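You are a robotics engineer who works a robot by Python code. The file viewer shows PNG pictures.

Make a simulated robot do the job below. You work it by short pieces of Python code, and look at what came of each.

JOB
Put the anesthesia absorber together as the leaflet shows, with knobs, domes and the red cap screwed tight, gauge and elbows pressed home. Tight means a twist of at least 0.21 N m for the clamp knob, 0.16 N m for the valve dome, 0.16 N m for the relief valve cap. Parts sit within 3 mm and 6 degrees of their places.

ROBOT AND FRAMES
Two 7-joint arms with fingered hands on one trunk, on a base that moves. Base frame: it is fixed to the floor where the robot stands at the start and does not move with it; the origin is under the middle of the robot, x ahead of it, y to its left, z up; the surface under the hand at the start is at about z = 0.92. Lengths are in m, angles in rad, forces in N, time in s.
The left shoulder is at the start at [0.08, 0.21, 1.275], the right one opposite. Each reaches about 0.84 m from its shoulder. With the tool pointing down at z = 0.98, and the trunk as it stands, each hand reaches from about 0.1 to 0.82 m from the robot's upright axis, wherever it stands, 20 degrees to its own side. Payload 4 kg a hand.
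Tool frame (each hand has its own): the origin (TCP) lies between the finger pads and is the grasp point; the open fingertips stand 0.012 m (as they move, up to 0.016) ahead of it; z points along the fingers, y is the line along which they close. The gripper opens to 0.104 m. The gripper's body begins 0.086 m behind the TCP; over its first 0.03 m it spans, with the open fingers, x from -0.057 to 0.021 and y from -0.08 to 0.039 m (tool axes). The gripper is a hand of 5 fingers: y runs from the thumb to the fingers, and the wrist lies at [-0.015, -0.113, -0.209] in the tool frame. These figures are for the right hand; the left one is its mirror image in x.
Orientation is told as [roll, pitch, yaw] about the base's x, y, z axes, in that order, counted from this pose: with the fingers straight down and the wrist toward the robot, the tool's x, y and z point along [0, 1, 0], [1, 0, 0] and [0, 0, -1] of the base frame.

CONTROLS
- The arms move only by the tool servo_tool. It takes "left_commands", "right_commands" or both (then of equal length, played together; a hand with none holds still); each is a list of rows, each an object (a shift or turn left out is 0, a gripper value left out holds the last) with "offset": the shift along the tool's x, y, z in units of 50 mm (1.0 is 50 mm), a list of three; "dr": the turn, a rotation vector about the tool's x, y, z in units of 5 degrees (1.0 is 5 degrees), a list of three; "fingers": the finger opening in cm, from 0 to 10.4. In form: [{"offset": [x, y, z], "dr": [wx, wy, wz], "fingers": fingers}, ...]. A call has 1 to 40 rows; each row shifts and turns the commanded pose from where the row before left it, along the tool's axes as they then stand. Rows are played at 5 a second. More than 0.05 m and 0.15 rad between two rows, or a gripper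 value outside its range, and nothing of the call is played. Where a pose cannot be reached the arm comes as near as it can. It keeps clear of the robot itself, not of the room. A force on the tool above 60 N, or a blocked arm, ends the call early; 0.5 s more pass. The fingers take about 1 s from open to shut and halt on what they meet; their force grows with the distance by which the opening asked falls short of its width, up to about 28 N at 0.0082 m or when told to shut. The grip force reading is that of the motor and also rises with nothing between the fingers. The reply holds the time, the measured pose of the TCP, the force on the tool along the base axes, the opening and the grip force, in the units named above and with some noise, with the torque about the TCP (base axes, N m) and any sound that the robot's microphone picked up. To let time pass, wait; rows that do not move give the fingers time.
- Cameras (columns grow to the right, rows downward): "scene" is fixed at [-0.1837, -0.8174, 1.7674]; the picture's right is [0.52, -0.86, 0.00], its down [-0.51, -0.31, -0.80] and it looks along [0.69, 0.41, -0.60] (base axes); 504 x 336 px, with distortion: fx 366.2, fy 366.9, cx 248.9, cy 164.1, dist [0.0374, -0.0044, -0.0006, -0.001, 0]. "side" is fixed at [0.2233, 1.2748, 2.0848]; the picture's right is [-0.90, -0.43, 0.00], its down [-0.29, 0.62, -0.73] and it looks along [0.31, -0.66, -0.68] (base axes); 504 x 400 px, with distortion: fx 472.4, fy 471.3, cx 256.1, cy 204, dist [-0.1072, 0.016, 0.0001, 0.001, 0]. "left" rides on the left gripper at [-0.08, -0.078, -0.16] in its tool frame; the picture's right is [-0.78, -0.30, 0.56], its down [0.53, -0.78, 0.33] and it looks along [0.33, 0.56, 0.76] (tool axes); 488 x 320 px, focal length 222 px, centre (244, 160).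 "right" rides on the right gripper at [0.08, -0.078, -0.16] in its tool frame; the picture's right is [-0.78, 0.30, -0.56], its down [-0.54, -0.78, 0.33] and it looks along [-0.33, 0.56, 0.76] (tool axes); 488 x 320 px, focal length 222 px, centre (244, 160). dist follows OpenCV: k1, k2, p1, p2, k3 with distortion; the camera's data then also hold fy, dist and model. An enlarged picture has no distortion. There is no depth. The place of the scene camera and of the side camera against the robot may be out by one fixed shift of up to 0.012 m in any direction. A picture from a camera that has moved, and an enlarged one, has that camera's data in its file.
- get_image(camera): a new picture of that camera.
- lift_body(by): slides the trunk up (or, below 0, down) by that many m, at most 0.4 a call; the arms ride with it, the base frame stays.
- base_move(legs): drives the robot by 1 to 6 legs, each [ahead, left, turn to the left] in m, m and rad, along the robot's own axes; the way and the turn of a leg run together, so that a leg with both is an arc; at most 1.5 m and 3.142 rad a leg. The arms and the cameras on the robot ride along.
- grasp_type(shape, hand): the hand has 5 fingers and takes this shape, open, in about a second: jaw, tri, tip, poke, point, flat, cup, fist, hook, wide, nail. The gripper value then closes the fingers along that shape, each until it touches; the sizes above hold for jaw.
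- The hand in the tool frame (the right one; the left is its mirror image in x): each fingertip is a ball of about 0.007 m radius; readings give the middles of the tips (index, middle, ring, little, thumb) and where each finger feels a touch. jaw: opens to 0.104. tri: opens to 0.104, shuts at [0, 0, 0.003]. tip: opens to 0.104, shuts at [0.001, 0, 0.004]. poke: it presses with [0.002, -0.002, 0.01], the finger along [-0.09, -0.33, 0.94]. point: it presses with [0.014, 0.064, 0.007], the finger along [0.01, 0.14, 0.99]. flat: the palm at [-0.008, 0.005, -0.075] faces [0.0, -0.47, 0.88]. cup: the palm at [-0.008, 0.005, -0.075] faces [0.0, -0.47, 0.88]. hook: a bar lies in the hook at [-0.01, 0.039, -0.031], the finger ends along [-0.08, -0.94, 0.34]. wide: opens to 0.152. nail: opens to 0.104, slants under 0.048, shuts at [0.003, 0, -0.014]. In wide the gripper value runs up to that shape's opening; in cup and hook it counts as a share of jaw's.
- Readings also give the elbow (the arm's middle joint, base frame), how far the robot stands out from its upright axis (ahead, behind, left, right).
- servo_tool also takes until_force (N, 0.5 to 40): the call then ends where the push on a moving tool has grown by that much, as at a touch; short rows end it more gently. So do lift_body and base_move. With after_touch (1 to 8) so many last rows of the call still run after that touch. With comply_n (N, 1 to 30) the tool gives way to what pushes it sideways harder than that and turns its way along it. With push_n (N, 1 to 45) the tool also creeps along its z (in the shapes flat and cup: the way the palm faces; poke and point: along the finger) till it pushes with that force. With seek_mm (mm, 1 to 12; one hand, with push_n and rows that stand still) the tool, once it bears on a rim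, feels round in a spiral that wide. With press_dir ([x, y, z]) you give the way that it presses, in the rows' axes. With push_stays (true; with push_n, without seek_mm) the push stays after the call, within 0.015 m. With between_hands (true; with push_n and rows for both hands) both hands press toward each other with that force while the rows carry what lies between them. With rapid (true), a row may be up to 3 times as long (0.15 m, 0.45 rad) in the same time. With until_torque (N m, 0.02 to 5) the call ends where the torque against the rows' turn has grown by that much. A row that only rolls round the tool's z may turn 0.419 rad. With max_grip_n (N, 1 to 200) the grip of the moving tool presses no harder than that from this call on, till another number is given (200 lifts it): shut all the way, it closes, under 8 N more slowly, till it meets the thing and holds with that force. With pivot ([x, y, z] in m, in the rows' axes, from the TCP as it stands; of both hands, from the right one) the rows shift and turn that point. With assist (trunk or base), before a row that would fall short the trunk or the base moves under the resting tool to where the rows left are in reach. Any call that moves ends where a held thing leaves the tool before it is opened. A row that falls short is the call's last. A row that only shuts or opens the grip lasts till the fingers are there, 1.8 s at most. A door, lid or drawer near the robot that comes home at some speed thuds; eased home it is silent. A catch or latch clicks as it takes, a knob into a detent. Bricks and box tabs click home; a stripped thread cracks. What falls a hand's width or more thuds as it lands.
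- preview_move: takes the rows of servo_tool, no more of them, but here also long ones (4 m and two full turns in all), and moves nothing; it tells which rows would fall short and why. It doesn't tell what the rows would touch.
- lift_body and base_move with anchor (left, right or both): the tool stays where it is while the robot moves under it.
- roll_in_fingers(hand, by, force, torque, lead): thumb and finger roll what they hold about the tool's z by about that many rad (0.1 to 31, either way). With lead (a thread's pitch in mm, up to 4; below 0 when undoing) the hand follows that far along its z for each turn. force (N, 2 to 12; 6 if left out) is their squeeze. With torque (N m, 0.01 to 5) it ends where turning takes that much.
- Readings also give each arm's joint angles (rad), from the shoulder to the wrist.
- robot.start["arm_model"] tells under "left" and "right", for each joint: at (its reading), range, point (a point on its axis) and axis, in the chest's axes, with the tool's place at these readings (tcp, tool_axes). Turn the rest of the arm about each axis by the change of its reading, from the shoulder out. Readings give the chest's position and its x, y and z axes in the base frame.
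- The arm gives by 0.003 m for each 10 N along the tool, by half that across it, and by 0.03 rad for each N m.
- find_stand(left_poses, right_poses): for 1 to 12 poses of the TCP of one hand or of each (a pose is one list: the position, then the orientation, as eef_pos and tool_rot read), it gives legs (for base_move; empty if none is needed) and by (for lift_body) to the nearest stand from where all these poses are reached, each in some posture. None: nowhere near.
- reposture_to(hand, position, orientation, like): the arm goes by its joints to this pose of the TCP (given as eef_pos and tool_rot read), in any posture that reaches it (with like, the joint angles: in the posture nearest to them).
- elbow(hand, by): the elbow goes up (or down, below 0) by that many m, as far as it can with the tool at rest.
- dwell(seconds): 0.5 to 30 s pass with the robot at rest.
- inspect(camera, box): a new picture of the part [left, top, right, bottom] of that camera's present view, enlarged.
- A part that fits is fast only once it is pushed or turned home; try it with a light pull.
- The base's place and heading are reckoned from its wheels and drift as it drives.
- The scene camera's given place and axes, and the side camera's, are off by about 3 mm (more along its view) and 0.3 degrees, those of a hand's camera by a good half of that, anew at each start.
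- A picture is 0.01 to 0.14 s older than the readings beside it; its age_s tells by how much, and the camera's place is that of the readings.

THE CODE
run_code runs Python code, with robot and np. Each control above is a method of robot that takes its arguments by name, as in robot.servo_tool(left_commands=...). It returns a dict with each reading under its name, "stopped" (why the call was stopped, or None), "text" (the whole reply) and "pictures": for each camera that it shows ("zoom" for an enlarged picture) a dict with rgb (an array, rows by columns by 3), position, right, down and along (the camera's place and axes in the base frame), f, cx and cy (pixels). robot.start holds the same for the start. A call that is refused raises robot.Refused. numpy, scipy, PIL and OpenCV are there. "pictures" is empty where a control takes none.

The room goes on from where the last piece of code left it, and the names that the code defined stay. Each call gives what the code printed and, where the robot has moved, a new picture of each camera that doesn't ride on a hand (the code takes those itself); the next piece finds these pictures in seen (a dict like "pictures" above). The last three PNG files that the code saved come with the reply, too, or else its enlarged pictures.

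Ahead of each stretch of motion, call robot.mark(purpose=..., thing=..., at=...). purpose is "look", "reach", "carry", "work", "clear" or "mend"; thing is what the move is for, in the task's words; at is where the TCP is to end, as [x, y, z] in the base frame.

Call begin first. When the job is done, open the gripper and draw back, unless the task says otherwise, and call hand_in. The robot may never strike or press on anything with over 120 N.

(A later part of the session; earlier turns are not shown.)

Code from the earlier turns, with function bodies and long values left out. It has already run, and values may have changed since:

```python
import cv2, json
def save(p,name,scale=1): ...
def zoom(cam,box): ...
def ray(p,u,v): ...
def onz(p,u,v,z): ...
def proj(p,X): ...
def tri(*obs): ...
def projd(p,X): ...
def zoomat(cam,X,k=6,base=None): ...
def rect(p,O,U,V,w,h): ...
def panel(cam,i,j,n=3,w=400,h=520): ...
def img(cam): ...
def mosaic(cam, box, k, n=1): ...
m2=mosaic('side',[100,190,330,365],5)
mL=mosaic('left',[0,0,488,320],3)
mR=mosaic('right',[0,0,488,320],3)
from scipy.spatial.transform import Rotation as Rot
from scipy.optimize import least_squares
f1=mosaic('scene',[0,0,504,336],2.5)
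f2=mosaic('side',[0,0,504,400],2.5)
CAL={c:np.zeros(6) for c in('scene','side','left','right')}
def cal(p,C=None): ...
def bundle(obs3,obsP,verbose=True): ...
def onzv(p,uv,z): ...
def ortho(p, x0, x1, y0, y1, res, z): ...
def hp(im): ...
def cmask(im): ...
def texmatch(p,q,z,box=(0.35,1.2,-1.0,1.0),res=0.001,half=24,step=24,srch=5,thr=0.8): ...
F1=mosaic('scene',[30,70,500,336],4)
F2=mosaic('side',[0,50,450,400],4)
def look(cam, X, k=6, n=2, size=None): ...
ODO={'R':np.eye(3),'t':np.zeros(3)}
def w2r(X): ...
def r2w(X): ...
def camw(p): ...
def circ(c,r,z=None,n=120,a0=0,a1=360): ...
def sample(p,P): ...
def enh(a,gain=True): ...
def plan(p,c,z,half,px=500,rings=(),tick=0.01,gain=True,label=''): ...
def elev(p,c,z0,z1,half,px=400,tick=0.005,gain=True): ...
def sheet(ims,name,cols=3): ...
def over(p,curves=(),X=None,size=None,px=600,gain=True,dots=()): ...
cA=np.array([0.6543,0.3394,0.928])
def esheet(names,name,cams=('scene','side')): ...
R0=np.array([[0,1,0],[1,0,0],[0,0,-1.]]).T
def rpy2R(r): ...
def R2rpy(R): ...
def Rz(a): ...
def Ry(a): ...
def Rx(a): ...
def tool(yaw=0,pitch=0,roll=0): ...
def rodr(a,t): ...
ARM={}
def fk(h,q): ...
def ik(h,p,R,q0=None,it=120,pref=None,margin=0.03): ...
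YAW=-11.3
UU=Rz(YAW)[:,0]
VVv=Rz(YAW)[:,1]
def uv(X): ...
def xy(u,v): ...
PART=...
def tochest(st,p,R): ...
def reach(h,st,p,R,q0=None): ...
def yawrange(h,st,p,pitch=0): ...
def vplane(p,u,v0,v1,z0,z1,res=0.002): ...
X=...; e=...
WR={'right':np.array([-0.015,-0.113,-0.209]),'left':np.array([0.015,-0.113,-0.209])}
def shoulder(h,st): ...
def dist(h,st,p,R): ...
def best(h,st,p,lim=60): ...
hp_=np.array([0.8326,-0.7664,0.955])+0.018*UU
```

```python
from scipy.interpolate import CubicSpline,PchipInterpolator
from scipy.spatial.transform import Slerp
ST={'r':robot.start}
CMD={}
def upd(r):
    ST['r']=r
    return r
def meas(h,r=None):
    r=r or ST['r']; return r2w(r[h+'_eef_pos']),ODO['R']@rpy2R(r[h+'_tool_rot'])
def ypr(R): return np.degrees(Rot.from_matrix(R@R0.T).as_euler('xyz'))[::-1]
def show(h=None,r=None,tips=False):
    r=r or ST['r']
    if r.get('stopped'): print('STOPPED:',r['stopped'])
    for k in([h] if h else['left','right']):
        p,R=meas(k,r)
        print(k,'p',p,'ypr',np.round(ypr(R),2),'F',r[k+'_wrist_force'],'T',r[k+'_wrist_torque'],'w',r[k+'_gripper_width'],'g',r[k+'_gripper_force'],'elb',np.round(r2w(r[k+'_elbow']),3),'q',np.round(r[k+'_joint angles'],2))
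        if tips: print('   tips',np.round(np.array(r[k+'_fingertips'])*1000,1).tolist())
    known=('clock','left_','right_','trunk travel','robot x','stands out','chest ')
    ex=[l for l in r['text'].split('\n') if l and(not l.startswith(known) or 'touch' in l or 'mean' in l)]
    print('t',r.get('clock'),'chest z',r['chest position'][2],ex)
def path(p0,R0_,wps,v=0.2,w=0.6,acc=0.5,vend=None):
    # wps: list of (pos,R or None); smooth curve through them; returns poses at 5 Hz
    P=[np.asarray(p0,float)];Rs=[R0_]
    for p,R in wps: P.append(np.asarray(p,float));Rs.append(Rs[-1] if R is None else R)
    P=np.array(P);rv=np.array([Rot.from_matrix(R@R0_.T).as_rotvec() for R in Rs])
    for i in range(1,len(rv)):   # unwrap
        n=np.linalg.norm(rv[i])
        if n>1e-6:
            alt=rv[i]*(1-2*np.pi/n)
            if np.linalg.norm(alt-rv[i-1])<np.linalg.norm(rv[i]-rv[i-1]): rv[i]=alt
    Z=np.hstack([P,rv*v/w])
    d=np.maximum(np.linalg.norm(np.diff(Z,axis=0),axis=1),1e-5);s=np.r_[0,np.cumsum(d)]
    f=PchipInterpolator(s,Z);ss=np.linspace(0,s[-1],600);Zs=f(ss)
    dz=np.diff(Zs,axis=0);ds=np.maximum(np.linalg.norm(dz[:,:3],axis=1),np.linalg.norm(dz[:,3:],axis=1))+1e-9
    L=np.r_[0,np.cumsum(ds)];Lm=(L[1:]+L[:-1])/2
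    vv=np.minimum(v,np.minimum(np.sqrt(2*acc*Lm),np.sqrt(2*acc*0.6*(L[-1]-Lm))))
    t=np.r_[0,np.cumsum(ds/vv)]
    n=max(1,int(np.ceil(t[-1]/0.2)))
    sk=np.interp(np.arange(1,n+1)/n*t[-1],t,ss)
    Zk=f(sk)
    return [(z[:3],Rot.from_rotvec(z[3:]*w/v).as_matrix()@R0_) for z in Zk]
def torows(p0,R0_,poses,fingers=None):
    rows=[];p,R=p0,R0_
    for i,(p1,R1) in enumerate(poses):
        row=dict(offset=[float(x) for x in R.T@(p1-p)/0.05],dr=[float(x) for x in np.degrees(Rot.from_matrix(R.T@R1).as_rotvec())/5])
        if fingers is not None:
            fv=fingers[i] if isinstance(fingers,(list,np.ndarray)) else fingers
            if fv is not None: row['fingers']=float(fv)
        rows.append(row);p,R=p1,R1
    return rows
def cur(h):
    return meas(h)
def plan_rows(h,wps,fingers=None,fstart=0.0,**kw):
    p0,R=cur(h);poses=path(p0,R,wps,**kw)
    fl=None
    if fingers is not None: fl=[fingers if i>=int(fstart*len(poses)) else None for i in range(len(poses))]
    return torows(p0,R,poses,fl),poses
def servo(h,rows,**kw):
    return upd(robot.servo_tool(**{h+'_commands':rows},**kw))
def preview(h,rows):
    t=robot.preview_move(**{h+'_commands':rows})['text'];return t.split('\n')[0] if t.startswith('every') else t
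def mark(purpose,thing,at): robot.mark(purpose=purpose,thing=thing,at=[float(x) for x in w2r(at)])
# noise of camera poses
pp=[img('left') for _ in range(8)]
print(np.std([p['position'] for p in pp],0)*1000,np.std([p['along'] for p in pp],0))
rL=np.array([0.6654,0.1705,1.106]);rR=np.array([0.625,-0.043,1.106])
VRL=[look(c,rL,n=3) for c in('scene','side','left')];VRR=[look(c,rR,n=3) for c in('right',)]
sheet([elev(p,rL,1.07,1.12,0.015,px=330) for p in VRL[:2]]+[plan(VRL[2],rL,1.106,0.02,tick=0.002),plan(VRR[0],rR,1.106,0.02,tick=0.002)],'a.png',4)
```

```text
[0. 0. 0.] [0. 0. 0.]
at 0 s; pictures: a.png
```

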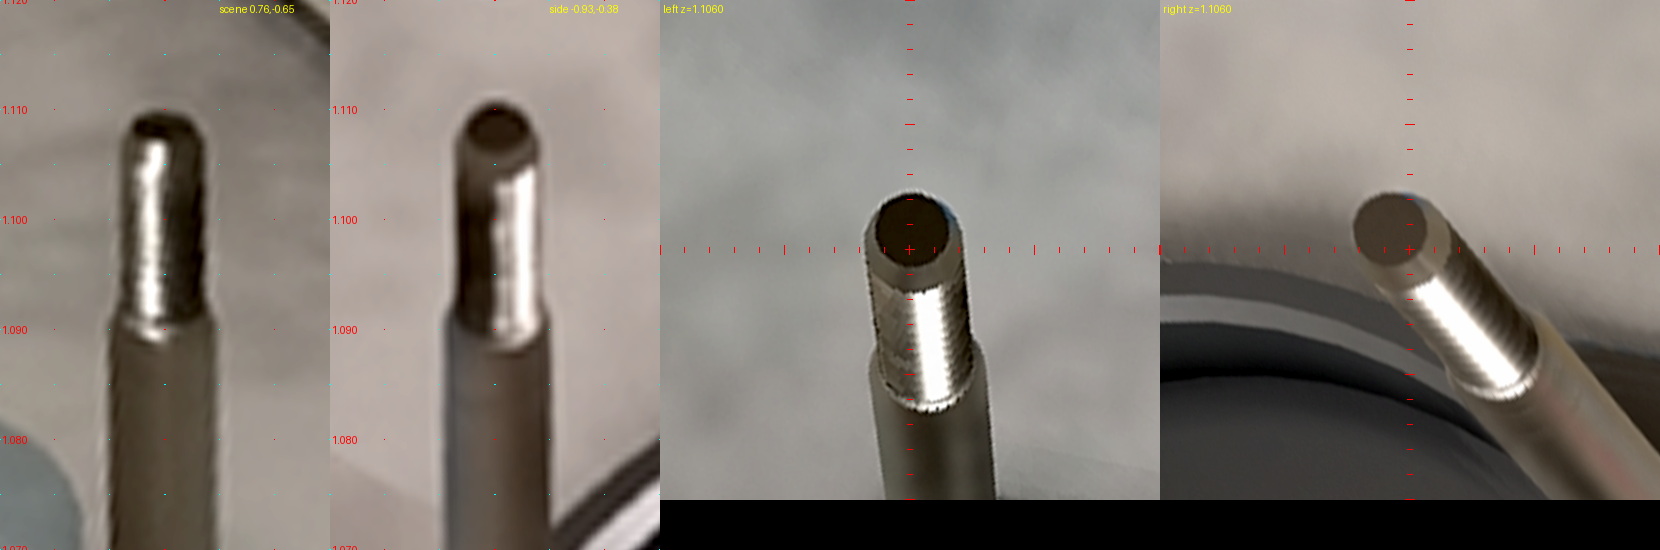

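```python
FC=np.array([0.6452,0.0637,0.958]);FYAW=-10.67
RODS=[np.array([0.6653,0.1702]),np.array([0.6252,-0.0427])]
def stand():
    x,y,th=ST['r']['robot x, y, heading'];p=r2w([x,y,0])
    return (p[0],p[1],np.degrees(th+np.arctan2(ODO['R'][1,0],ODO['R'][0,0])),ST['r']['chest position'][2])
def leg(st,x,y,hd):
    d=(Rz(st[2]).T@[x-st[0],y-st[1],0])[:2];th=np.radians(hd-st[2])
    Vm=np.eye(2) if abs(th)<1e-6 else np.array([[np.sin(th),-(1-np.cos(th))],[1-np.cos(th),np.sin(th)]])/th
    a=np.linalg.solve(Vm,d);return [float(a[0]),float(a[1]),float(th)]
for zc in(1.275,1.345):
    st=(*xy(0.09,0.22),FYAW,zc)
    for h,p,y in(('left',PART['ringA'],0),('left',PART['dish'],0),('left',PART['can'],30),('left',PART['ringB'],20),('left',(0.645,0.064,1.14),0),('right',PART['screen'],-20),('right',PART['cart'],0),('right',(0.645,0.064,1.19),20)):
        ok,q,P=reach(h,st,p,tool(FYAW+y));print(zc,h,p,ok,np.round(q,2),np.round(np.r_[uv(P[3]),P[3][2]],2))
L=leg(stand(),*xy(0.09,0.22),FYAW);print(L)
mark('reach','first gasket',np.r_[xy(0.09,0.22),0]+Rz(FYAW)@meas('left')[0])
r=upd(robot.base_move(legs=[L]));print(r['text'])
```

```text
1.275 left (0.6543, 0.3394, 0.925) True [ 0.79  0.25 -0.75  1.86  0.17 -1.39  0.03] [0.2  0.48 0.98]
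1.275 left (0.645, 0.0635, 0.95) True [-0.05  0.73 -0.88  1.45  0.05 -1.53  0.91] [0.36 0.44 1.04]
1.275 left (0.69, 0.722, 1.01) True [ 1.15  0.82 -0.34  1.3   0.43 -1.45 -0.22] [0.25 0.62 1.06]
1.275 left (0.8293, 0.5783, 0.925) True [ 0.78  0.87 -0.46  0.92  0.39 -1.09 -0.06] [0.32 0.59 1.07]
1.275 left (0.645, 0.064, 1.14) True [-0.12  1.18 -0.75  1.49  0.32 -1.93  0.87] [0.44 0.42 1.15]
1.275 right (0.5152, -0.3819, 1.01) True [ 1.08  0.7  -0.48  1.57  0.45 -1.53 -0.11] [ 0.25 -0.15  1.03]
1.275 right (0.555, -0.166, 0.99) True [ 0.87  0.44 -0.71  1.93  0.35 -1.6   0.02] [ 0.24 -0.08  1.  ]
1.275 right (0.645, 0.064, 1.19) True [ 0.17  1.26 -0.69  1.61  0.7  -1.88  0.5 ] [ 0.45 -0.05  1.17]
1.345 left (0.6543, 0.3394, 0.925) True [ 0.83  0.12 -0.76  1.71  0.12 -1.16 -0.06] [0.17 0.46 1.05]
1.345 left (0.645, 0.0635, 0.95) True [-0.04  0.62 -0.91  1.33 -0.03 -1.34  0.95] [0.34 0.44 1.1 ]
1.345 left (0.69, 0.722, 1.01) True [ 1.16  0.71 -0.36  1.23  0.41 -1.27 -0.27] [0.23 0.6  1.11]
1.345 left (0.8293, 0.5783, 0.925) True [ 0.75  0.82 -0.48  0.76  0.41 -0.88 -0.1 ] [0.31 0.58 1.13]
1.345 left (0.645, 0.064, 1.14) True [-0.1   0.98 -0.78  1.52  0.2  -1.81  0.87] [0.41 0.42 1.17]
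1.345 right (0.5152, -0.3819, 1.01) True [ 1.1   0.56 -0.52  1.5   0.4  -1.34 -0.17] [ 0.23 -0.12  1.08]
1.345 right (0.555, -0.166, 0.99) True [ 0.94  0.26 -0.77  1.83  0.27 -1.37 -0.1 ] [ 0.2  -0.05  1.05]
1.345 right (0.645, 0.064, 1.19) True [ 0.17  1.03 -0.7   1.68  0.54 -1.79  0.43] [ 0.42 -0.04  1.18]
[0.11498344132318353, 0.20835041893329592, -0.18822663118779495]
clock: 2.4
left_eef_pos: [0.7365, 0.3226, 1.2066]
left_tool_rot: [0.001, 0.002, -0.185]
left_wrist_force: [-0.4, 1.0, 0.3]
left_wrist_torque: [-0.01, -0.01, 0.06]
left_gripper_width: 0.1037
left_gripper_force: 0.1
left_shape: jaw
left_fingertips: [[-0.0061, 0.0578, 0.0036], [0.0115, 0.0587, 0.0043], [0.0279, 0.0599, -0.0003], [0.0431, 0.0573, -0.0194], [-0.0003, -0.0588, 0.0013]]
left_joint angles: [0.433, 1.232, -0.454, 1.555, 0.545, -1.97, 0.293]
left_elbow: [0.5177, 0.4662, 1.1557]
right_eef_pos: [0.617, -0.1585, 1.2111]
right_tool_rot: [0.001, 0.0, -0.183]
right_wrist_force: [-0.1, -1.0, 0.0]
right_wrist_torque: [0.04, -0.03, 0.0]
right_gripper_width: 0.1034
right_gripper_force: 0.0
right_shape: jaw
right_fingertips: [[0.0066, 0.0585, 0.0025], [-0.0106, 0.0584, 0.0035], [-0.0279, 0.0594, -0.0006], [-0.043, 0.0573, -0.0187], [-0.0002, -0.0593, 0.002]]
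right_joint angles: [0.559, 1.223, -0.457, 1.648, 0.646, -2.019, 0.283]
right_elbow: [0.3732, -0.2151, 1.1553]
trunk travel left (down, up): [-0.65, 0.19]
robot x, y, heading: [0.1341, 0.2029, -0.183]
stands out: [0.645, 0.27, 0.402, 0.433]
chest position: [0.1388, 0.1989, 1.2754]
chest axes: [[0.983, -0.1835, -0.0034], [0.1835, 0.983, -0.0002], [0.0034, -0.0004, 1.0]]
at 2 s; pictures: scene, side
```

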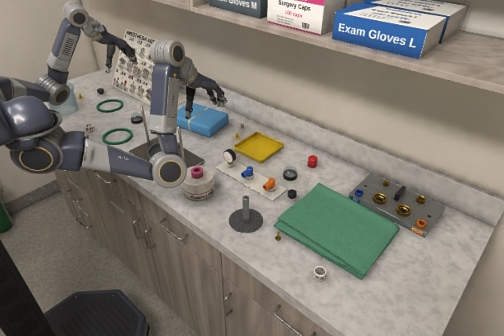

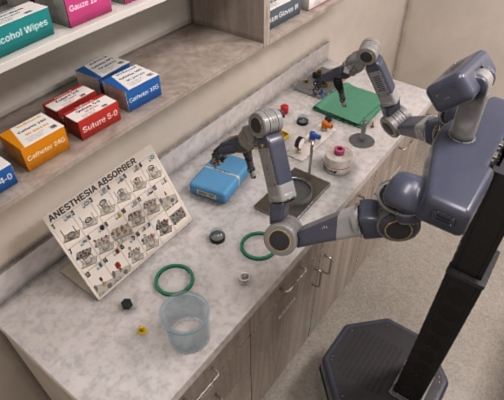

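```python
ZC=0.9204
BOX=(0.30,1.25,-1.05,1.05);RES=0.001
def texlayer(p):
    a,P=ortho(p,*BOX,RES,ZC);hh=hp(a)
    uu=P[...,0]*UU[0]+P[...,1]*UU[1]
    f=cv2.GaussianBlur(a.astype(np.float32),(0,0),1.0);g=f.mean(-1);sat=(f.max(-1)-f.min(-1))/(g+1)
    ok=(g>70)&(g<225)&(sat<0.22)&(uu>0.475)&(uu<1.04)&(abs(hh)<0.09)
    gs=cv2.GaussianBlur(np.log(g+5),(0,0),1.0);gm=np.hypot(cv2.Sobel(gs,cv2.CV_32F,1,0),cv2.Sobel(gs,cv2.CV_32F,0,1))/8
    ok&=gm<0.035
    ok=cv2.erode(ok.astype(np.uint8),np.ones((11,11),np.uint8))>0
    return hh,ok,P
F3=mosaic('scene',[30,70,500,336],4);F3['cam']='scene'
F4=mosaic('side',[0,50,450,400],4);F4['cam']='side'
REFS=[texlayer(p) for p in(F1,F2,F3,F4)]
PG=REFS[0][2]
def matchlayer(la,lb,half=16,step=14,srch=8,thr=0.8):
    ha,oka,_=la;hb,okb,_=lb
    K=np.ones((2*half+1,2*half+1),np.uint8)
    good=(cv2.erode(oka.astype(np.uint8),K)>0)&(cv2.erode(okb.astype(np.uint8),K)>0)
    out=[];m=half+srch+1
    for i in range(m,ha.shape[0]-m,step):
        for j in np.nonzero(good[i,m:-m:step])[0]*step+m:
            c=cv2.matchTemplate(hb[i-half-srch:i+half+srch+1,j-half-srch:j+half+srch+1],ha[i-half:i+half+1,j-half:j+half+1],cv2.TM_CCOEFF_NORMED)
            k=np.unravel_index(c.argmax(),c.shape)
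            if c.max()<thr or min(k)==0 or max(k)==2*srch: continue
            di=k[0]-srch+0.5*(c[k[0]-1,k[1]]-c[k[0]+1,k[1]])/(c[k[0]-1,k[1]]-2*c[k]+c[k[0]+1,k[1]])
            dj=k[1]-srch+0.5*(c[k[0],k[1]-1]-c[k[0],k[1]+1])/(c[k[0],k[1]-1]-2*c[k]+c[k[0],k[1]+1])
            out.append(np.r_[PG[i,j,:2],PG[i,j,:2]-[di*RES,dj*RES]])
    return np.array(out).reshape(-1,4)
TEX=[];STAND=[1]
def toworld(raw): return camw(cal(raw))
def handpic(h,k=2):
    raw=mosaic(h,[0,0,488,320],k);raw['cam']=h;return raw
def texobs(h,raw=None,srch=8,store=True):
    raw=raw or handpic(h);p=toworld(raw);la=texlayer(p)
    M=np.vstack([matchlayer(la,lb,srch=srch) for lb in REFS])
    if len(M)<4: print(h,'few matches',len(M));return None
    A=np.c_[M[:,:2],np.full(len(M),ZC)];B=np.c_[M[:,2:],np.full(len(M),ZC)]
    o=dict(raw={k:v for k,v in raw.items() if k!='rgb'},uv=proj(p,A),W=B,stand=STAND[0],h=h)
    if store: TEX.append(o)
    d=(B-A)[:,:2]*1000;print(h,'n',len(M),'map-minus-seen mm',np.round(np.median(d,0),2),'mad',np.round(np.median(abs(d-np.median(d,0)),0),2),'at',np.round(A.mean(0)[:2],2))
    return o
def fitodo(obs):
    def res(x):
        R=Rz(np.degrees(x[2]));t=np.array([x[0],x[1],0])
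        return np.concatenate([((onzv(cal(o['raw']),o['uv'],ZC)@R.T+t-o['W'])[:,:2]/0.0005).ravel() for o in obs])
    s=least_squares(res,np.zeros(3),loss='soft_l1',x_scale=0.001)
    ODO['R']=Rz(np.degrees(s.x[2]));ODO['t']=np.array([s.x[0],s.x[1],0]);print('odo',s.x[:2]*1000,np.degrees(s.x[2]),'med res mm',np.median(abs(s.fun))*0.5)
hl=handpic('left',3);hr=handpic('right',3)
oo=[texobs('left',hl,srch=14,store=False),texobs('right',hr,srch=14,store=False)]
fitodo(oo)
oo=[texobs('left',hl),texobs('right',hr)]
fitodo(oo)
save(hl,'a.png',0.7);save(hr,'b.png',0.7)
print(hl['position'],hr['position'])
```

```text
left n 343 map-minus-seen mm [ 0.59 -6.21] mad [0.45 0.24] at [0.83 0.33]
right n 161 map-minus-seen mm [-3.27 -3.32] mad [0.29 0.25] at [ 0.8  -0.06]
odo [-2.2101  1.0496] -0.4742909193418964 med res mm 0.6147678587840044
left n 359 map-minus-seen mm [ 0.4  -0.35] mad [0.4  0.28] at [0.83 0.33]
right n 162 map-minus-seen mm [-0.67  2.2 ] mad [0.17 0.19] at [ 0.8  -0.06]
odo [-2.1733  0.7846] -0.458480713416101 med res mm 0.6513013693584535
[0.6459 0.2587 1.3663] [ 0.557  -0.0659  1.3718]
at 2 s; pictures: a.png, b.png
```

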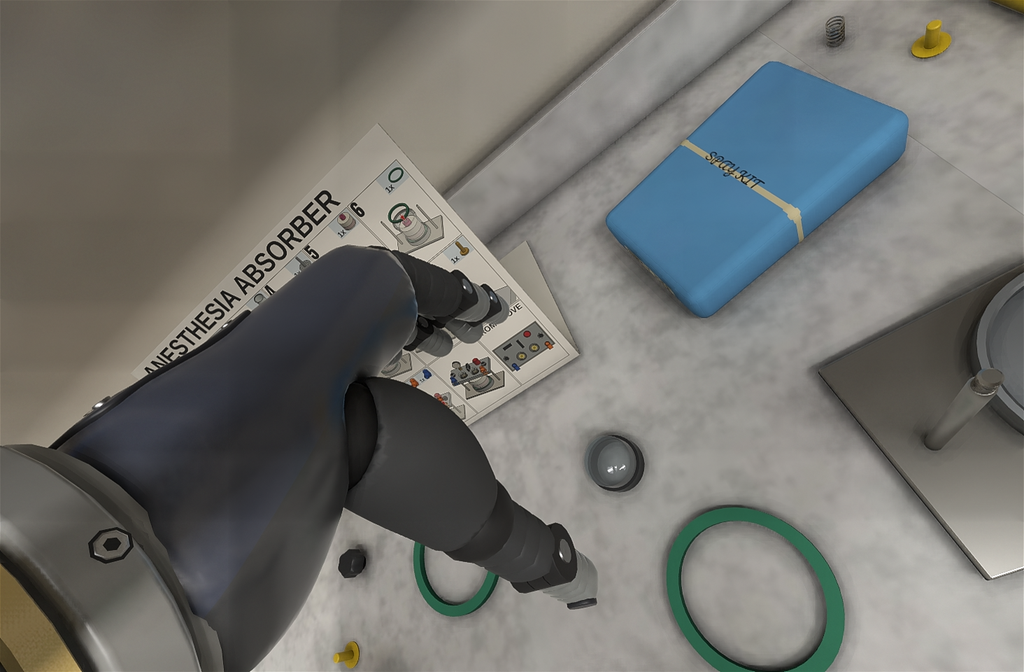

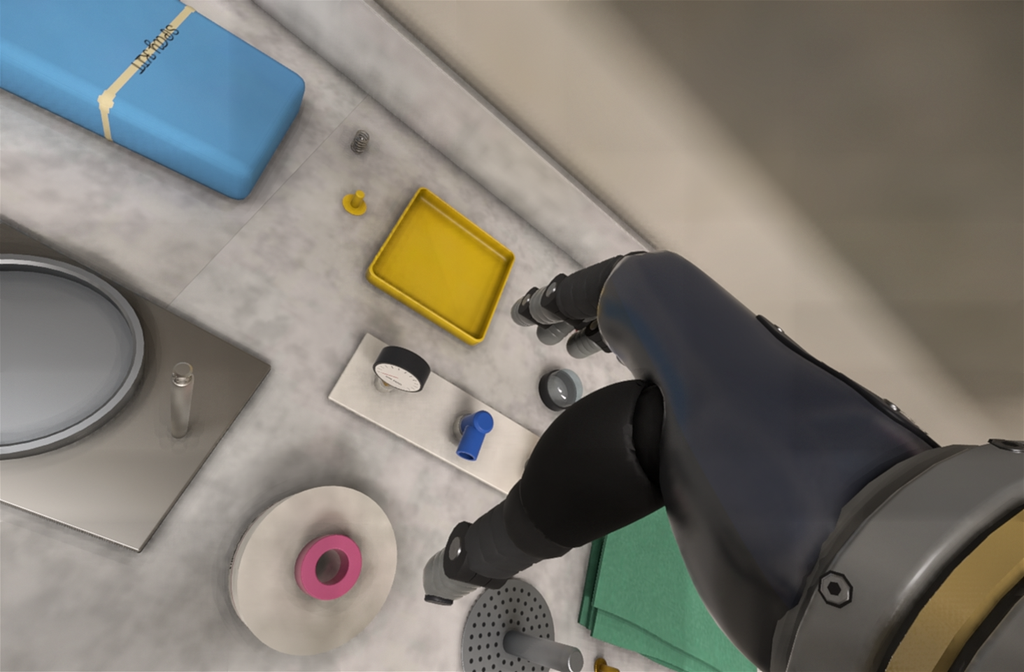

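```python
def fitpose(o,sp=0.001,sr=0.002,verbose=True):
    p=toworld(o['raw']);Rc=np.stack([p['right'],p['down'],p['along']],1)
    def mk(x):
        q=dict(p);q['position']=p['position']+x[:3];q['right'],q['down'],q['along']=(Rot.from_rotvec(x[3:]).as_matrix()@Rc).T;return q
    n=len(o['uv']);wt=min(1,np.sqrt(60/n))
    def res(x): return np.r_[((onzv(mk(x),o['uv'],ZC)-o['W'])[:,:2]/0.0003).ravel()*wt,x[:3]/sp,x[3:]/sr]
    s=least_squares(res,np.zeros(6),loss='soft_l1',x_scale=0.001)
    if verbose: print(o['h'],'cam shift mm',np.round(s.x[:3]*1000,2),'rot mrad',np.round(s.x[3:]*1000,2),'res',round(np.median(abs(s.fun[:-6]))*0.3/wt,2))
    return s.x
for o in oo: fitpose(o,0.003,0.005)
mark('reach','first gasket',[cA[0],cA[1],0.93])
r=upd(robot.grasp_type(shape='wide',hand='left'));show('left',tips=True)
RA=tool(FYAW)
rows,poses=plan_rows('left',[(np.r_[cA[:2],0]-0.004*RA[:,0]+[0,0,0.965],RA)],fingers=13.6,fstart=0.3)
print(len(rows),preview('left',rows))
r=servo('left',rows);show('left',tips=True);print(poses[-1][0])
```

```text
left cam shift mm [1.09 0.34 0.92] rot mrad [-2.36  1.77  2.72] res 0.16
right cam shift mm [0.26 1.23 0.53] rot mrad [0.62 2.05 2.8 ] res 0.14
left p [0.7375 0.3173 1.2081] ypr [-11.06   0.11   0.06] F [-0.3, -0.4, -0.2] T [-0.03, 0.03, -0.03] w 0.1503 g 0.0 elb [0.519 0.463 1.156] q [ 0.43  1.23 -0.45  1.56  0.55 -1.97  0.29]
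   tips [[-6.1, 81.8, -13.4], [10.6, 79.8, -10.5], [28.0, 81.7, -15.3], [45.4, 74.9, -33.8], [0.1, -83.2, -14.0]]
t 3.3 chest z 1.2751 []
9 every row is in reach
left p [0.6521 0.3351 0.9647] ypr [-10.6    0.17  -0.06] F [-0.3, 0.4, 0.1] T [0.0, -0.01, -0.01] w 0.1368 g 0.1 elb [0.32  0.445 0.988] q [ 0.73  0.33 -0.71  1.94  0.2  -1.54  0.09]
   tips [[-5.6, 73.8, -7.6], [10.4, 74.9, -6.1], [28.7, 76.6, -10.2], [43.7, 69.3, -28.1], [0.9, -75.1, -8.1]]
t 6.2 chest z 1.2752 ["left joints allow a turn about the tool's z of: [3.491, -1.047]"]
[0.6536 0.3355 0.965 ]
at 6 s; pictures: scene, side
```

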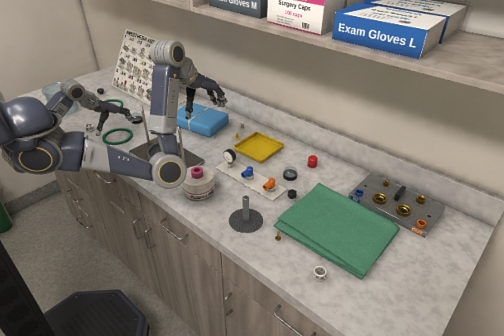

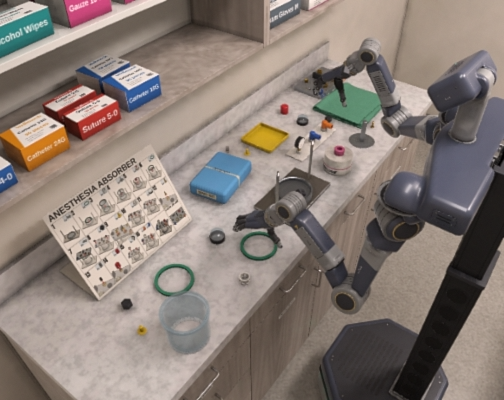

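```python
def tipsw(h,r=None):
    p,R=meas(h,r);return np.array((r or ST['r'])[h+'_fingertips'])@R.T+p
def ball(p,X,r=0.007):
    q=cal(p);d=X-q['position'];d/=np.linalg.norm(d);a=np.cross(d,[0,0,1]);a/=np.linalg.norm(a);b=np.cross(d,a)
    t=np.linspace(0,2*np.pi,40)[:,None];return X+r*(np.cos(t)*a+np.sin(t)*b)
hl=handpic('left',3);o=texobs('left',hl);x=fitpose(o,0.002,0.003)
pw=toworld(hl);T=tipsw('left')
a=over(pw,[circ(cA,0.061,n=300),circ(cA,0.051,n=300)]+[ball(pw,t) for t in T[[0,1,4]]],X=cA+[0,0,0.02],size=0.2,px=800)
ps=look('side',cA+[0,0,0.03],size=0.2)
b=over(ps,[circ(cA,0.061,n=300),circ(cA,0.051,n=300)]+[ball(ps,t) for t in T[[0,1,4]]],X=cA+[0,0,0.03],size=0.2,px=800)
sheet([a,b],'a.png');save(hl,'b.png',0.7)
```

```text
left n 168 map-minus-seen mm [-0.4  -0.06] mad [0.11 0.2 ] at [0.81 0.26]
left cam shift mm [-0.44 -0.6  -0.42] rot mrad [-1.06 -0.99  3.  ] res 0.11
at 6 s; pictures: a.png, b.png
```

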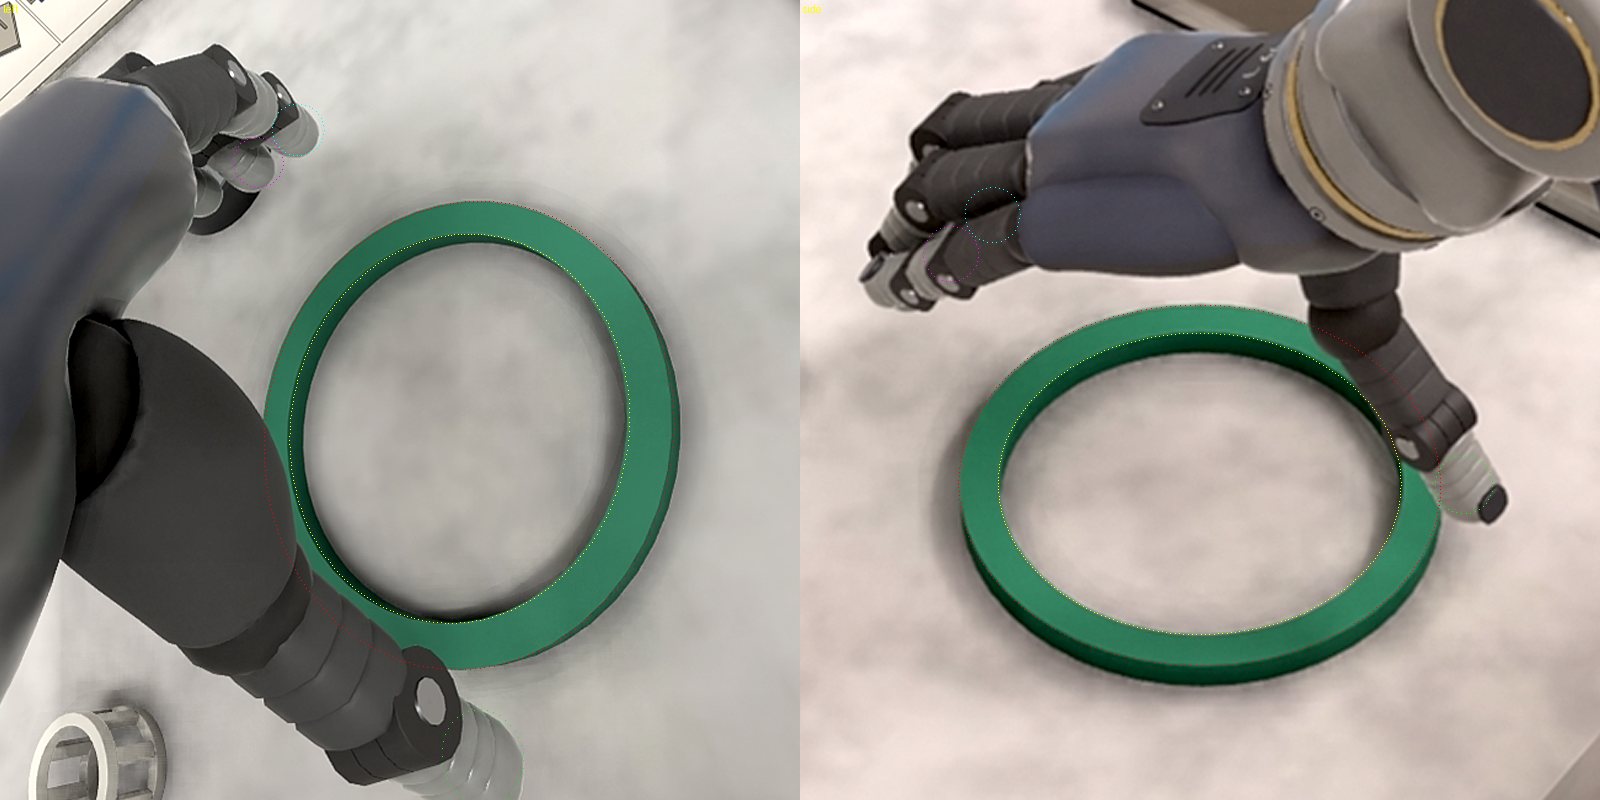

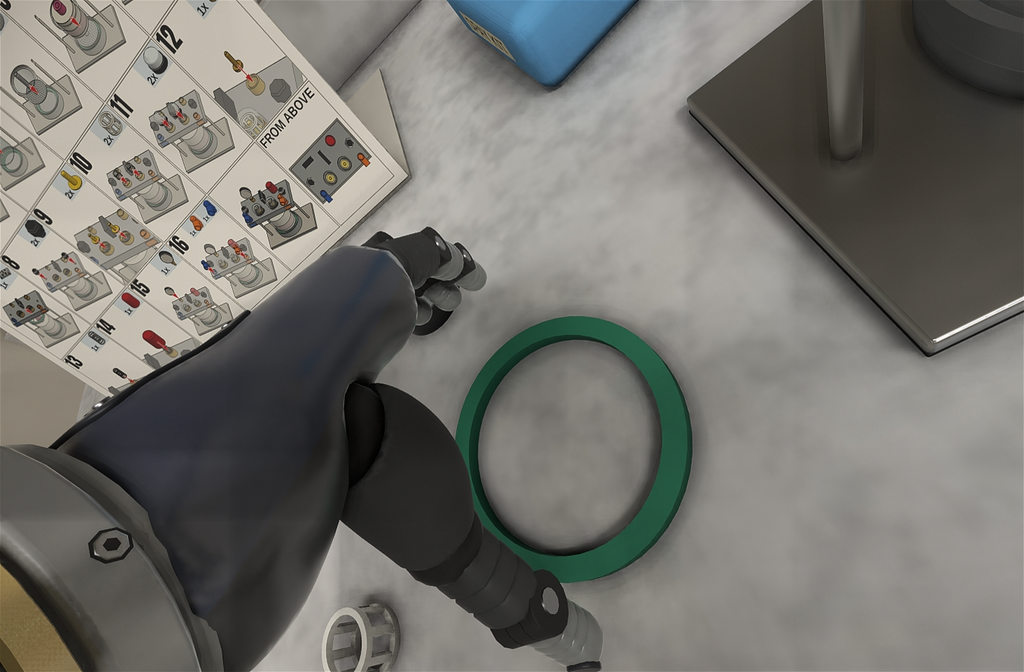

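```python
tgt=np.r_[cA[:2],0.9264]-0.004*RA[:,0]+0.0003*RA[:,1]
rows,poses=plan_rows('left',[(tgt,RA)],v=0.08,acc=0.25)
rows+= [dict(fingers=11.0)]
r=servo('left',rows,max_grip_n=12);show('left',tips=True);print(tgt)
hl=handpic('left',3);o=texobs('left',hl);x=fitpose(o,0.002,0.003)
pw=toworld(hl);T=tipsw('left')
a=over(pw,[circ(cA,0.061,n=300),circ(cA,0.051,n=300)]+[ball(pw,t) for t in T[[0,1,4]]],X=cA,size=0.2,px=800)
ps=look('side',cA+[0,0,0.01],size=0.2)
b=over(ps,[circ(cA,0.061,n=300),circ(cA,0.051,n=300)]+[ball(ps,t) for t in T[[0,1,4]]],X=cA+[0,0,0.01],size=0.2,px=800)
sheet([a,b],'a.png')
```

```text
left p [0.6539 0.3357 0.9265] ypr [-10.49  -0.23   0.06] F [0.1, -0.2, 2.4] T [-0.05, -0.21, -0.03] w 0.119 g 12.2 elb [0.293 0.432 0.978] q [ 0.75  0.23 -0.71  1.88  0.15 -1.4   0.03]
   tips [[-5.8, 65.6, -2.1], [10.6, 67.2, -0.2], [27.7, 64.2, -0.7], [42.4, 57.4, -19.5], [0.4, -64.6, -2.0]]
t 8.8 chest z 1.2753 ['left_touch: [[-0.0062, 0.0625, -0.0013], [0.0093, 0.0653, 0.002], [0.025, 0.0581, -0.0011], -, [-0.0001, -0.0595, -0.0014]]', "left joints allow a turn about the tool's z of: [3.491, -1.396]"]
[0.6539 0.3354 0.9264]
left n 169 map-minus-seen mm [-3.11 -0.13] mad [0.55 0.3 ] at [0.82 0.27]
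left cam shift mm [-0.78 -1.32 -1.24] rot mrad [0.08 0.75 4.39] res 0.14
at 9 s; pictures: scene, side, a.png
```

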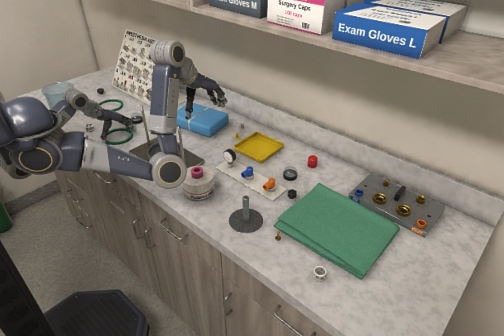

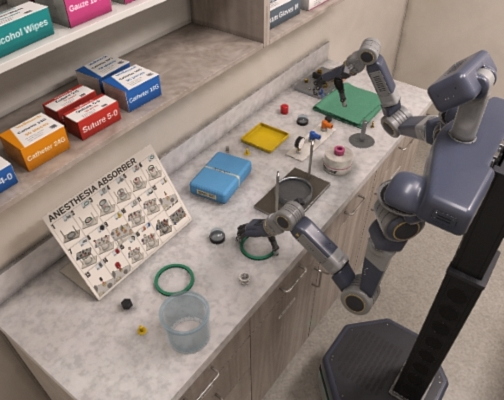

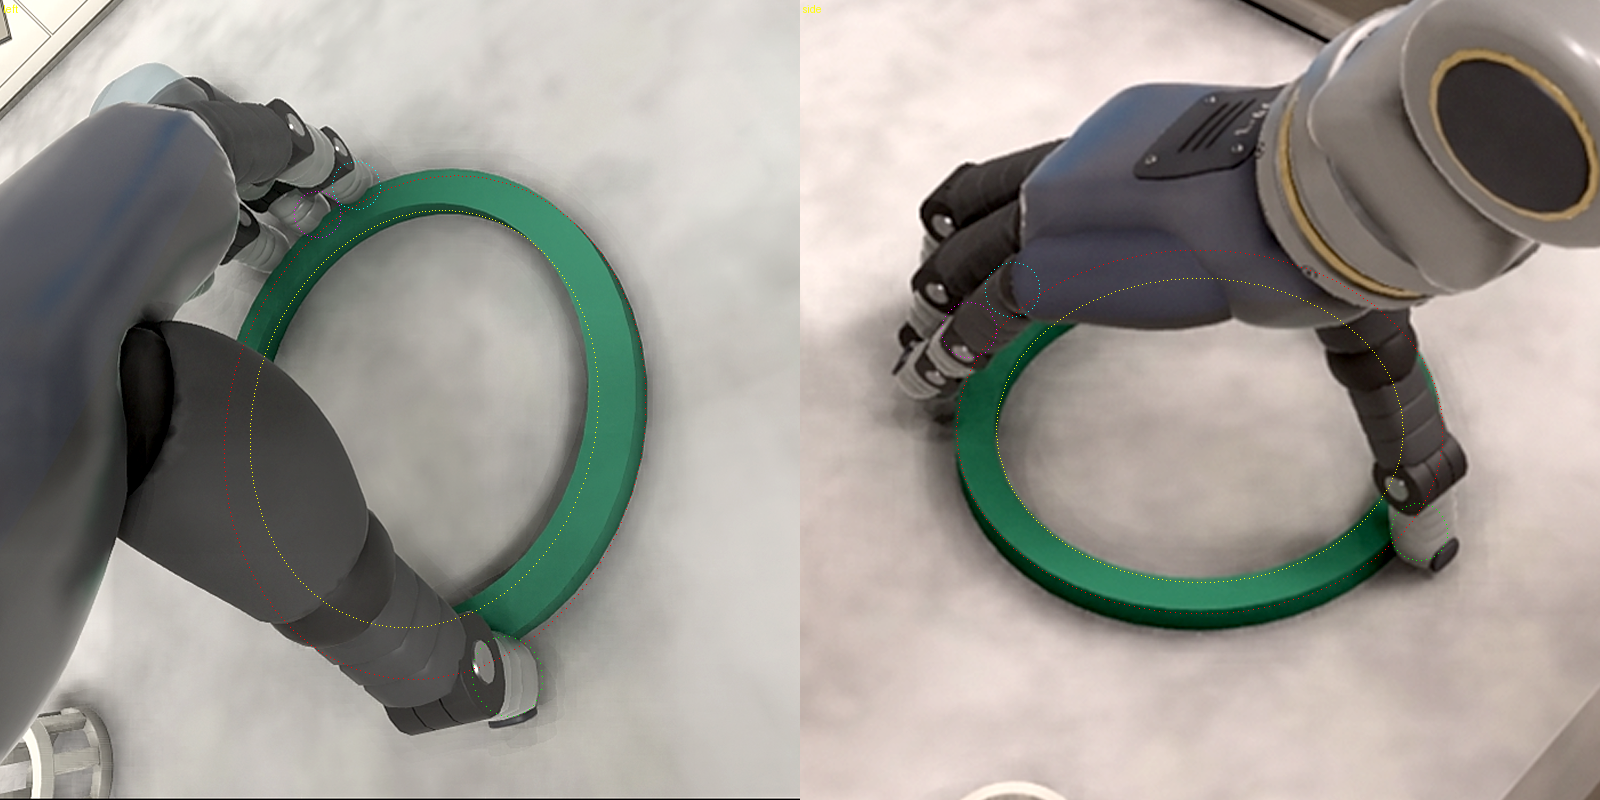

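```python
# pictures from the start count as stand 0
_o=dict(ODO);ODO.update(R=np.eye(3),t=np.zeros(3));STAND[0]=0
texobs('left',mL);texobs('right',mR)
ODO.update(_o);STAND[0]=1
ODOS={0:np.zeros(3),1:np.r_[ODO['t'][:2],np.arctan2(ODO['R'][1,0],ODO['R'][0,0])]}
CAL0={k:v.copy() for k,v in CAL.items()}
def rawR(raw):
    u,s,vt=np.linalg.svd(np.stack([raw['right'],raw['down'],raw['along']],1));return u@vt
def pnp(o):
    if 'pose' in o: return o['pose']
    od=ODOS[o['stand']];Ro=Rz(np.degrees(od[2]));q=cal(o['raw'])
    p0=Ro@q['position']+[od[0],od[1],0];Rc=Ro@np.stack([q['right'],q['down'],q['along']],1)
    n=len(o['uv']);wt=min(1,np.sqrt(30/n))
    def res(x):
        c=dict(q);c['position']=p0+x[:3];c['right'],c['down'],c['along']=(Rot.from_rotvec(x[3:]).as_matrix()@Rc).T
        return np.r_[((onzv(c,o['uv'],ZC)-o['W'])[:,:2]/0.0003).ravel()*wt,x[:3]/0.02,x[3:]/0.05]
    s=least_squares(res,np.zeros(6),loss='soft_l1',x_scale=0.001)
    o['pose']=(p0+s.x[:3],Rot.from_rotvec(s.x[3:]).as_matrix()@Rc,np.linalg.inv(s.jac.T@s.jac))
    return o['pose']
def calibrate(verbose=True):
    ids=sorted(ODOS);Ws=[]
    for o in TEX:
        p,R,Cv=pnp(o);Ws.append(np.linalg.inv(np.linalg.cholesky(Cv+np.diag([0.0006**2]*3+[0.0015**2]*3))))
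    def err(x,o):
        c=x[:6] if o['h']=='left' else x[6:12];od=x[12+3*ids.index(o['stand']):][:3]
        Rc=rawR(o['raw']);Ro=Rz(np.degrees(od[2]))
        p=Ro@(o['raw']['position']+Rc@c[:3])+[od[0],od[1],0];R=Ro@Rc@Rot.from_rotvec(c[3:]).as_matrix()
        return np.r_[o['pose'][0]-p,Rot.from_matrix(o['pose'][1]@R.T).as_rotvec()]
    def res(x):
        r=[W@err(x,o) for o,W in zip(TEX,Ws)]
        return np.concatenate(r+[x[0:3]/0.0013,x[3:6]/0.0025,x[6:9]/0.0013,x[9:12]/0.0025,x[12:15]/0.003])
    s=least_squares(res,np.r_[CAL['left'],CAL['right'],np.concatenate([ODOS[i] for i in ids])],loss='soft_l1',x_scale=0.001)
    CAL['left']=s.x[:6].copy();CAL['right']=s.x[6:12].copy()
    for k,i in enumerate(ids): ODOS[i]=s.x[12+3*k:15+3*k].copy()
    od=ODOS[STAND[0]];ODO['R']=Rz(np.degrees(od[2]));ODO['t']=np.array([od[0],od[1],0])
    if verbose:
        print('left',np.round(CAL['left']*1000,1),'right',np.round(CAL['right']*1000,1),'odo',np.round(od*1000,1))
        if verbose>1:
            for o in TEX: print(' ',o['h'],o['stand'],len(o['uv']),np.round(err(s.x,o)*1000,1),np.round(np.sqrt(np.diag(o['pose'][2]))*1000,1))
calibrate(2)
```

```text
left n 346 map-minus-seen mm [ 0.05 -0.05] mad [0.1  0.17] at [0.79 0.15]
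right n 291 map-minus-seen mm [0.01 0.07] mad [0.1  0.13] at [ 0.75 -0.16]
left [ 0.9  0.5  1.9 -0.2 -0.5 -0.5] right [ 0.9 -0.5 -1.8 -0.1  1.1  1.8] odo [-1.9 -1.1 -4.9]
  left 1 359 [ 1.9  0.3  1.4 -0.8  2.8 -0.2] [1.2 0.3 0.6 0.6 2.8 0.3]
  right 1 162 [ 0.1  0.9  0.4  0.2  0.9 -0.6] [1.  0.8 0.6 1.3 2.2 0.7]
  left 1 168 [ 0.2 -0.4 -0.1  0.3 -0.6  0.2] [0.2 0.6 0.7 1.8 1.4 1.1]
  left 1 169 [-0.1 -1.2 -0.9  1.8  1.2  1.7] [0.3 0.5 0.7 1.7 1.4 1.1]
  left 0 346 [-0.8  0.6 -0.8  0.4 -1.2 -0.4] [0.5 0.4 0.4 0.7 1.2 0.5]
  right 0 291 [ 0.1 -0.5 -0.  -0.5 -1.2 -0.3] [0.6 0.5 0.5 0.8 1.3 0.4]
at 9 s; pictures: none, as the robot has not moved
```

```python
def W3(u,v,z): return np.r_[xy(u,v),z]
def handpts(h,wide=False):
    s=-1 if h=='left' else 1
    ymax,ymin=(0.094,-0.092) if wide else (0.074,-0.068)
    P=[[s*x,y,z] for x in np.linspace(-0.058,0.024,6) for y in np.linspace(-0.02,ymax,7) for z in(-0.12,-0.08,-0.04,0.0)]
    P+=[[s*x,y,z] for x in(-0.012,0.012) for y in np.linspace(ymin,-0.02,4) for z in(-0.12,-0.08,-0.04,0.0)]
    P+=[[s*0.08+a,-0.078+b,-0.16+c] for a in(-0.02,0.02) for b in(-0.02,0.02) for c in(-0.02,0.02)]
    return np.array(P)
def rodclear(h,poses,extra=None,wide=False):
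    H=handpts(h,wide)
    if extra is not None: H=np.vstack([H,extra])
    best=[]
    fine=[]
    for (p,R),(p2,R2) in zip(poses[:-1],poses[1:]):
        fine+=[(p+(p2-p)*t,R) for t in(0,0.25,0.5,0.75)]
    for p,R in fine+[poses[-1]]:
        X=H@R.T+p
        best.append(min((np.hypot(np.linalg.norm(X[:,:2]-c,axis=1),np.maximum(0,X[:,2]-1.1085))).min() for c in RODS)-0.005)
    return round(min(best),4)
tg=np.r_[FC[:2],0.972]-0.004*RA[:,0]-0.001*RA[:,1]
u0,v0=uv(meas('left')[0]);print(u0,v0,uv(tg))
rows,poses=plan_rows('left',[(W3(u0-0.002,v0,0.945),RA),(W3(0.515,0.36,0.978),RA),(W3(0.505,0.28,0.982),RA),(W3(0.535,0.205,0.982),RA),(tg,RA)],v=0.16,acc=0.3)
ringpts=circ([0.004,0.001,0],0.061,n=24)
print(len(rows),rodclear('left',poses,ringpts,True),preview('left',rows))
```

```text
0.5746339183406884 0.4574124094616127 [0.6193 0.1849]
16 0.0031 every row is in reach
at 9 s; pictures: scene, side
```

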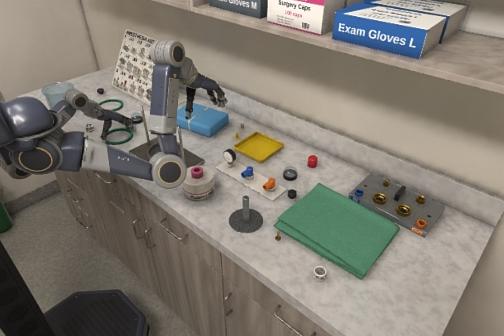

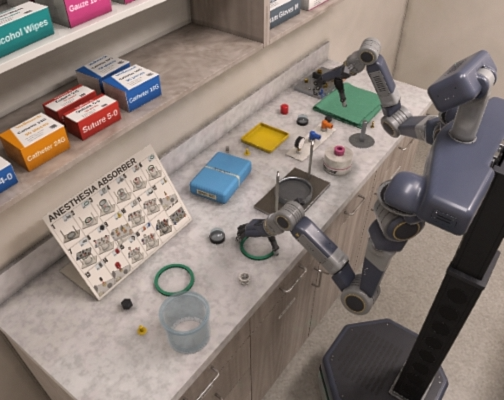

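```python
rows,poses=plan_rows('left',[(W3(u0-0.002,v0,0.945),RA),(W3(0.497,0.37,0.978),RA),(W3(0.492,0.26,0.982),RA),(W3(0.535,0.195,0.982),RA),(tg,RA)],v=0.16,acc=0.3)
c=rodclear('left',poses,ringpts,True);print(len(rows),c)
assert c>0.015
mark('carry','first gasket',tg)
r=servo('left',rows);show('left',tips=True)
hl=handpic('left',3);o=texobs('left',hl)
save(hl,'a.png',0.8)
```

```text
17 0.0171
left p [0.6433 0.061  0.9718] ypr [-10.82   0.29  -0.06] F [-0.2, 0.5, -0.6] T [0.04, 0.01, -0.02] w 0.1157 g 12.0 elb [0.446 0.352 1.047] q [-0.08  0.75 -0.83  1.49  0.05 -1.6   0.89]
   tips [[-6.4, 66.5, -0.4], [10.6, 67.2, -0.2], [27.1, 63.0, -1.5], [42.9, 58.4, -20.1], [0.4, -63.5, -1.5]]
t 12.8 chest z 1.275 ['left_touch: [[-0.0062, 0.0619, 0.0022], [0.0101, 0.062, 0.0006], [0.0247, 0.058, -0.0015], -, [-0.0004, -0.0594, -0.0014]]', "left joints allow a turn about the tool's z of: [2.618, -1.92]"]
left n 83 map-minus-seen mm [ 1.53 -1.2 ] mad [0.13 0.22] at [ 0.82 -0.04]
at 13 s; pictures: scene, side, a.png
```

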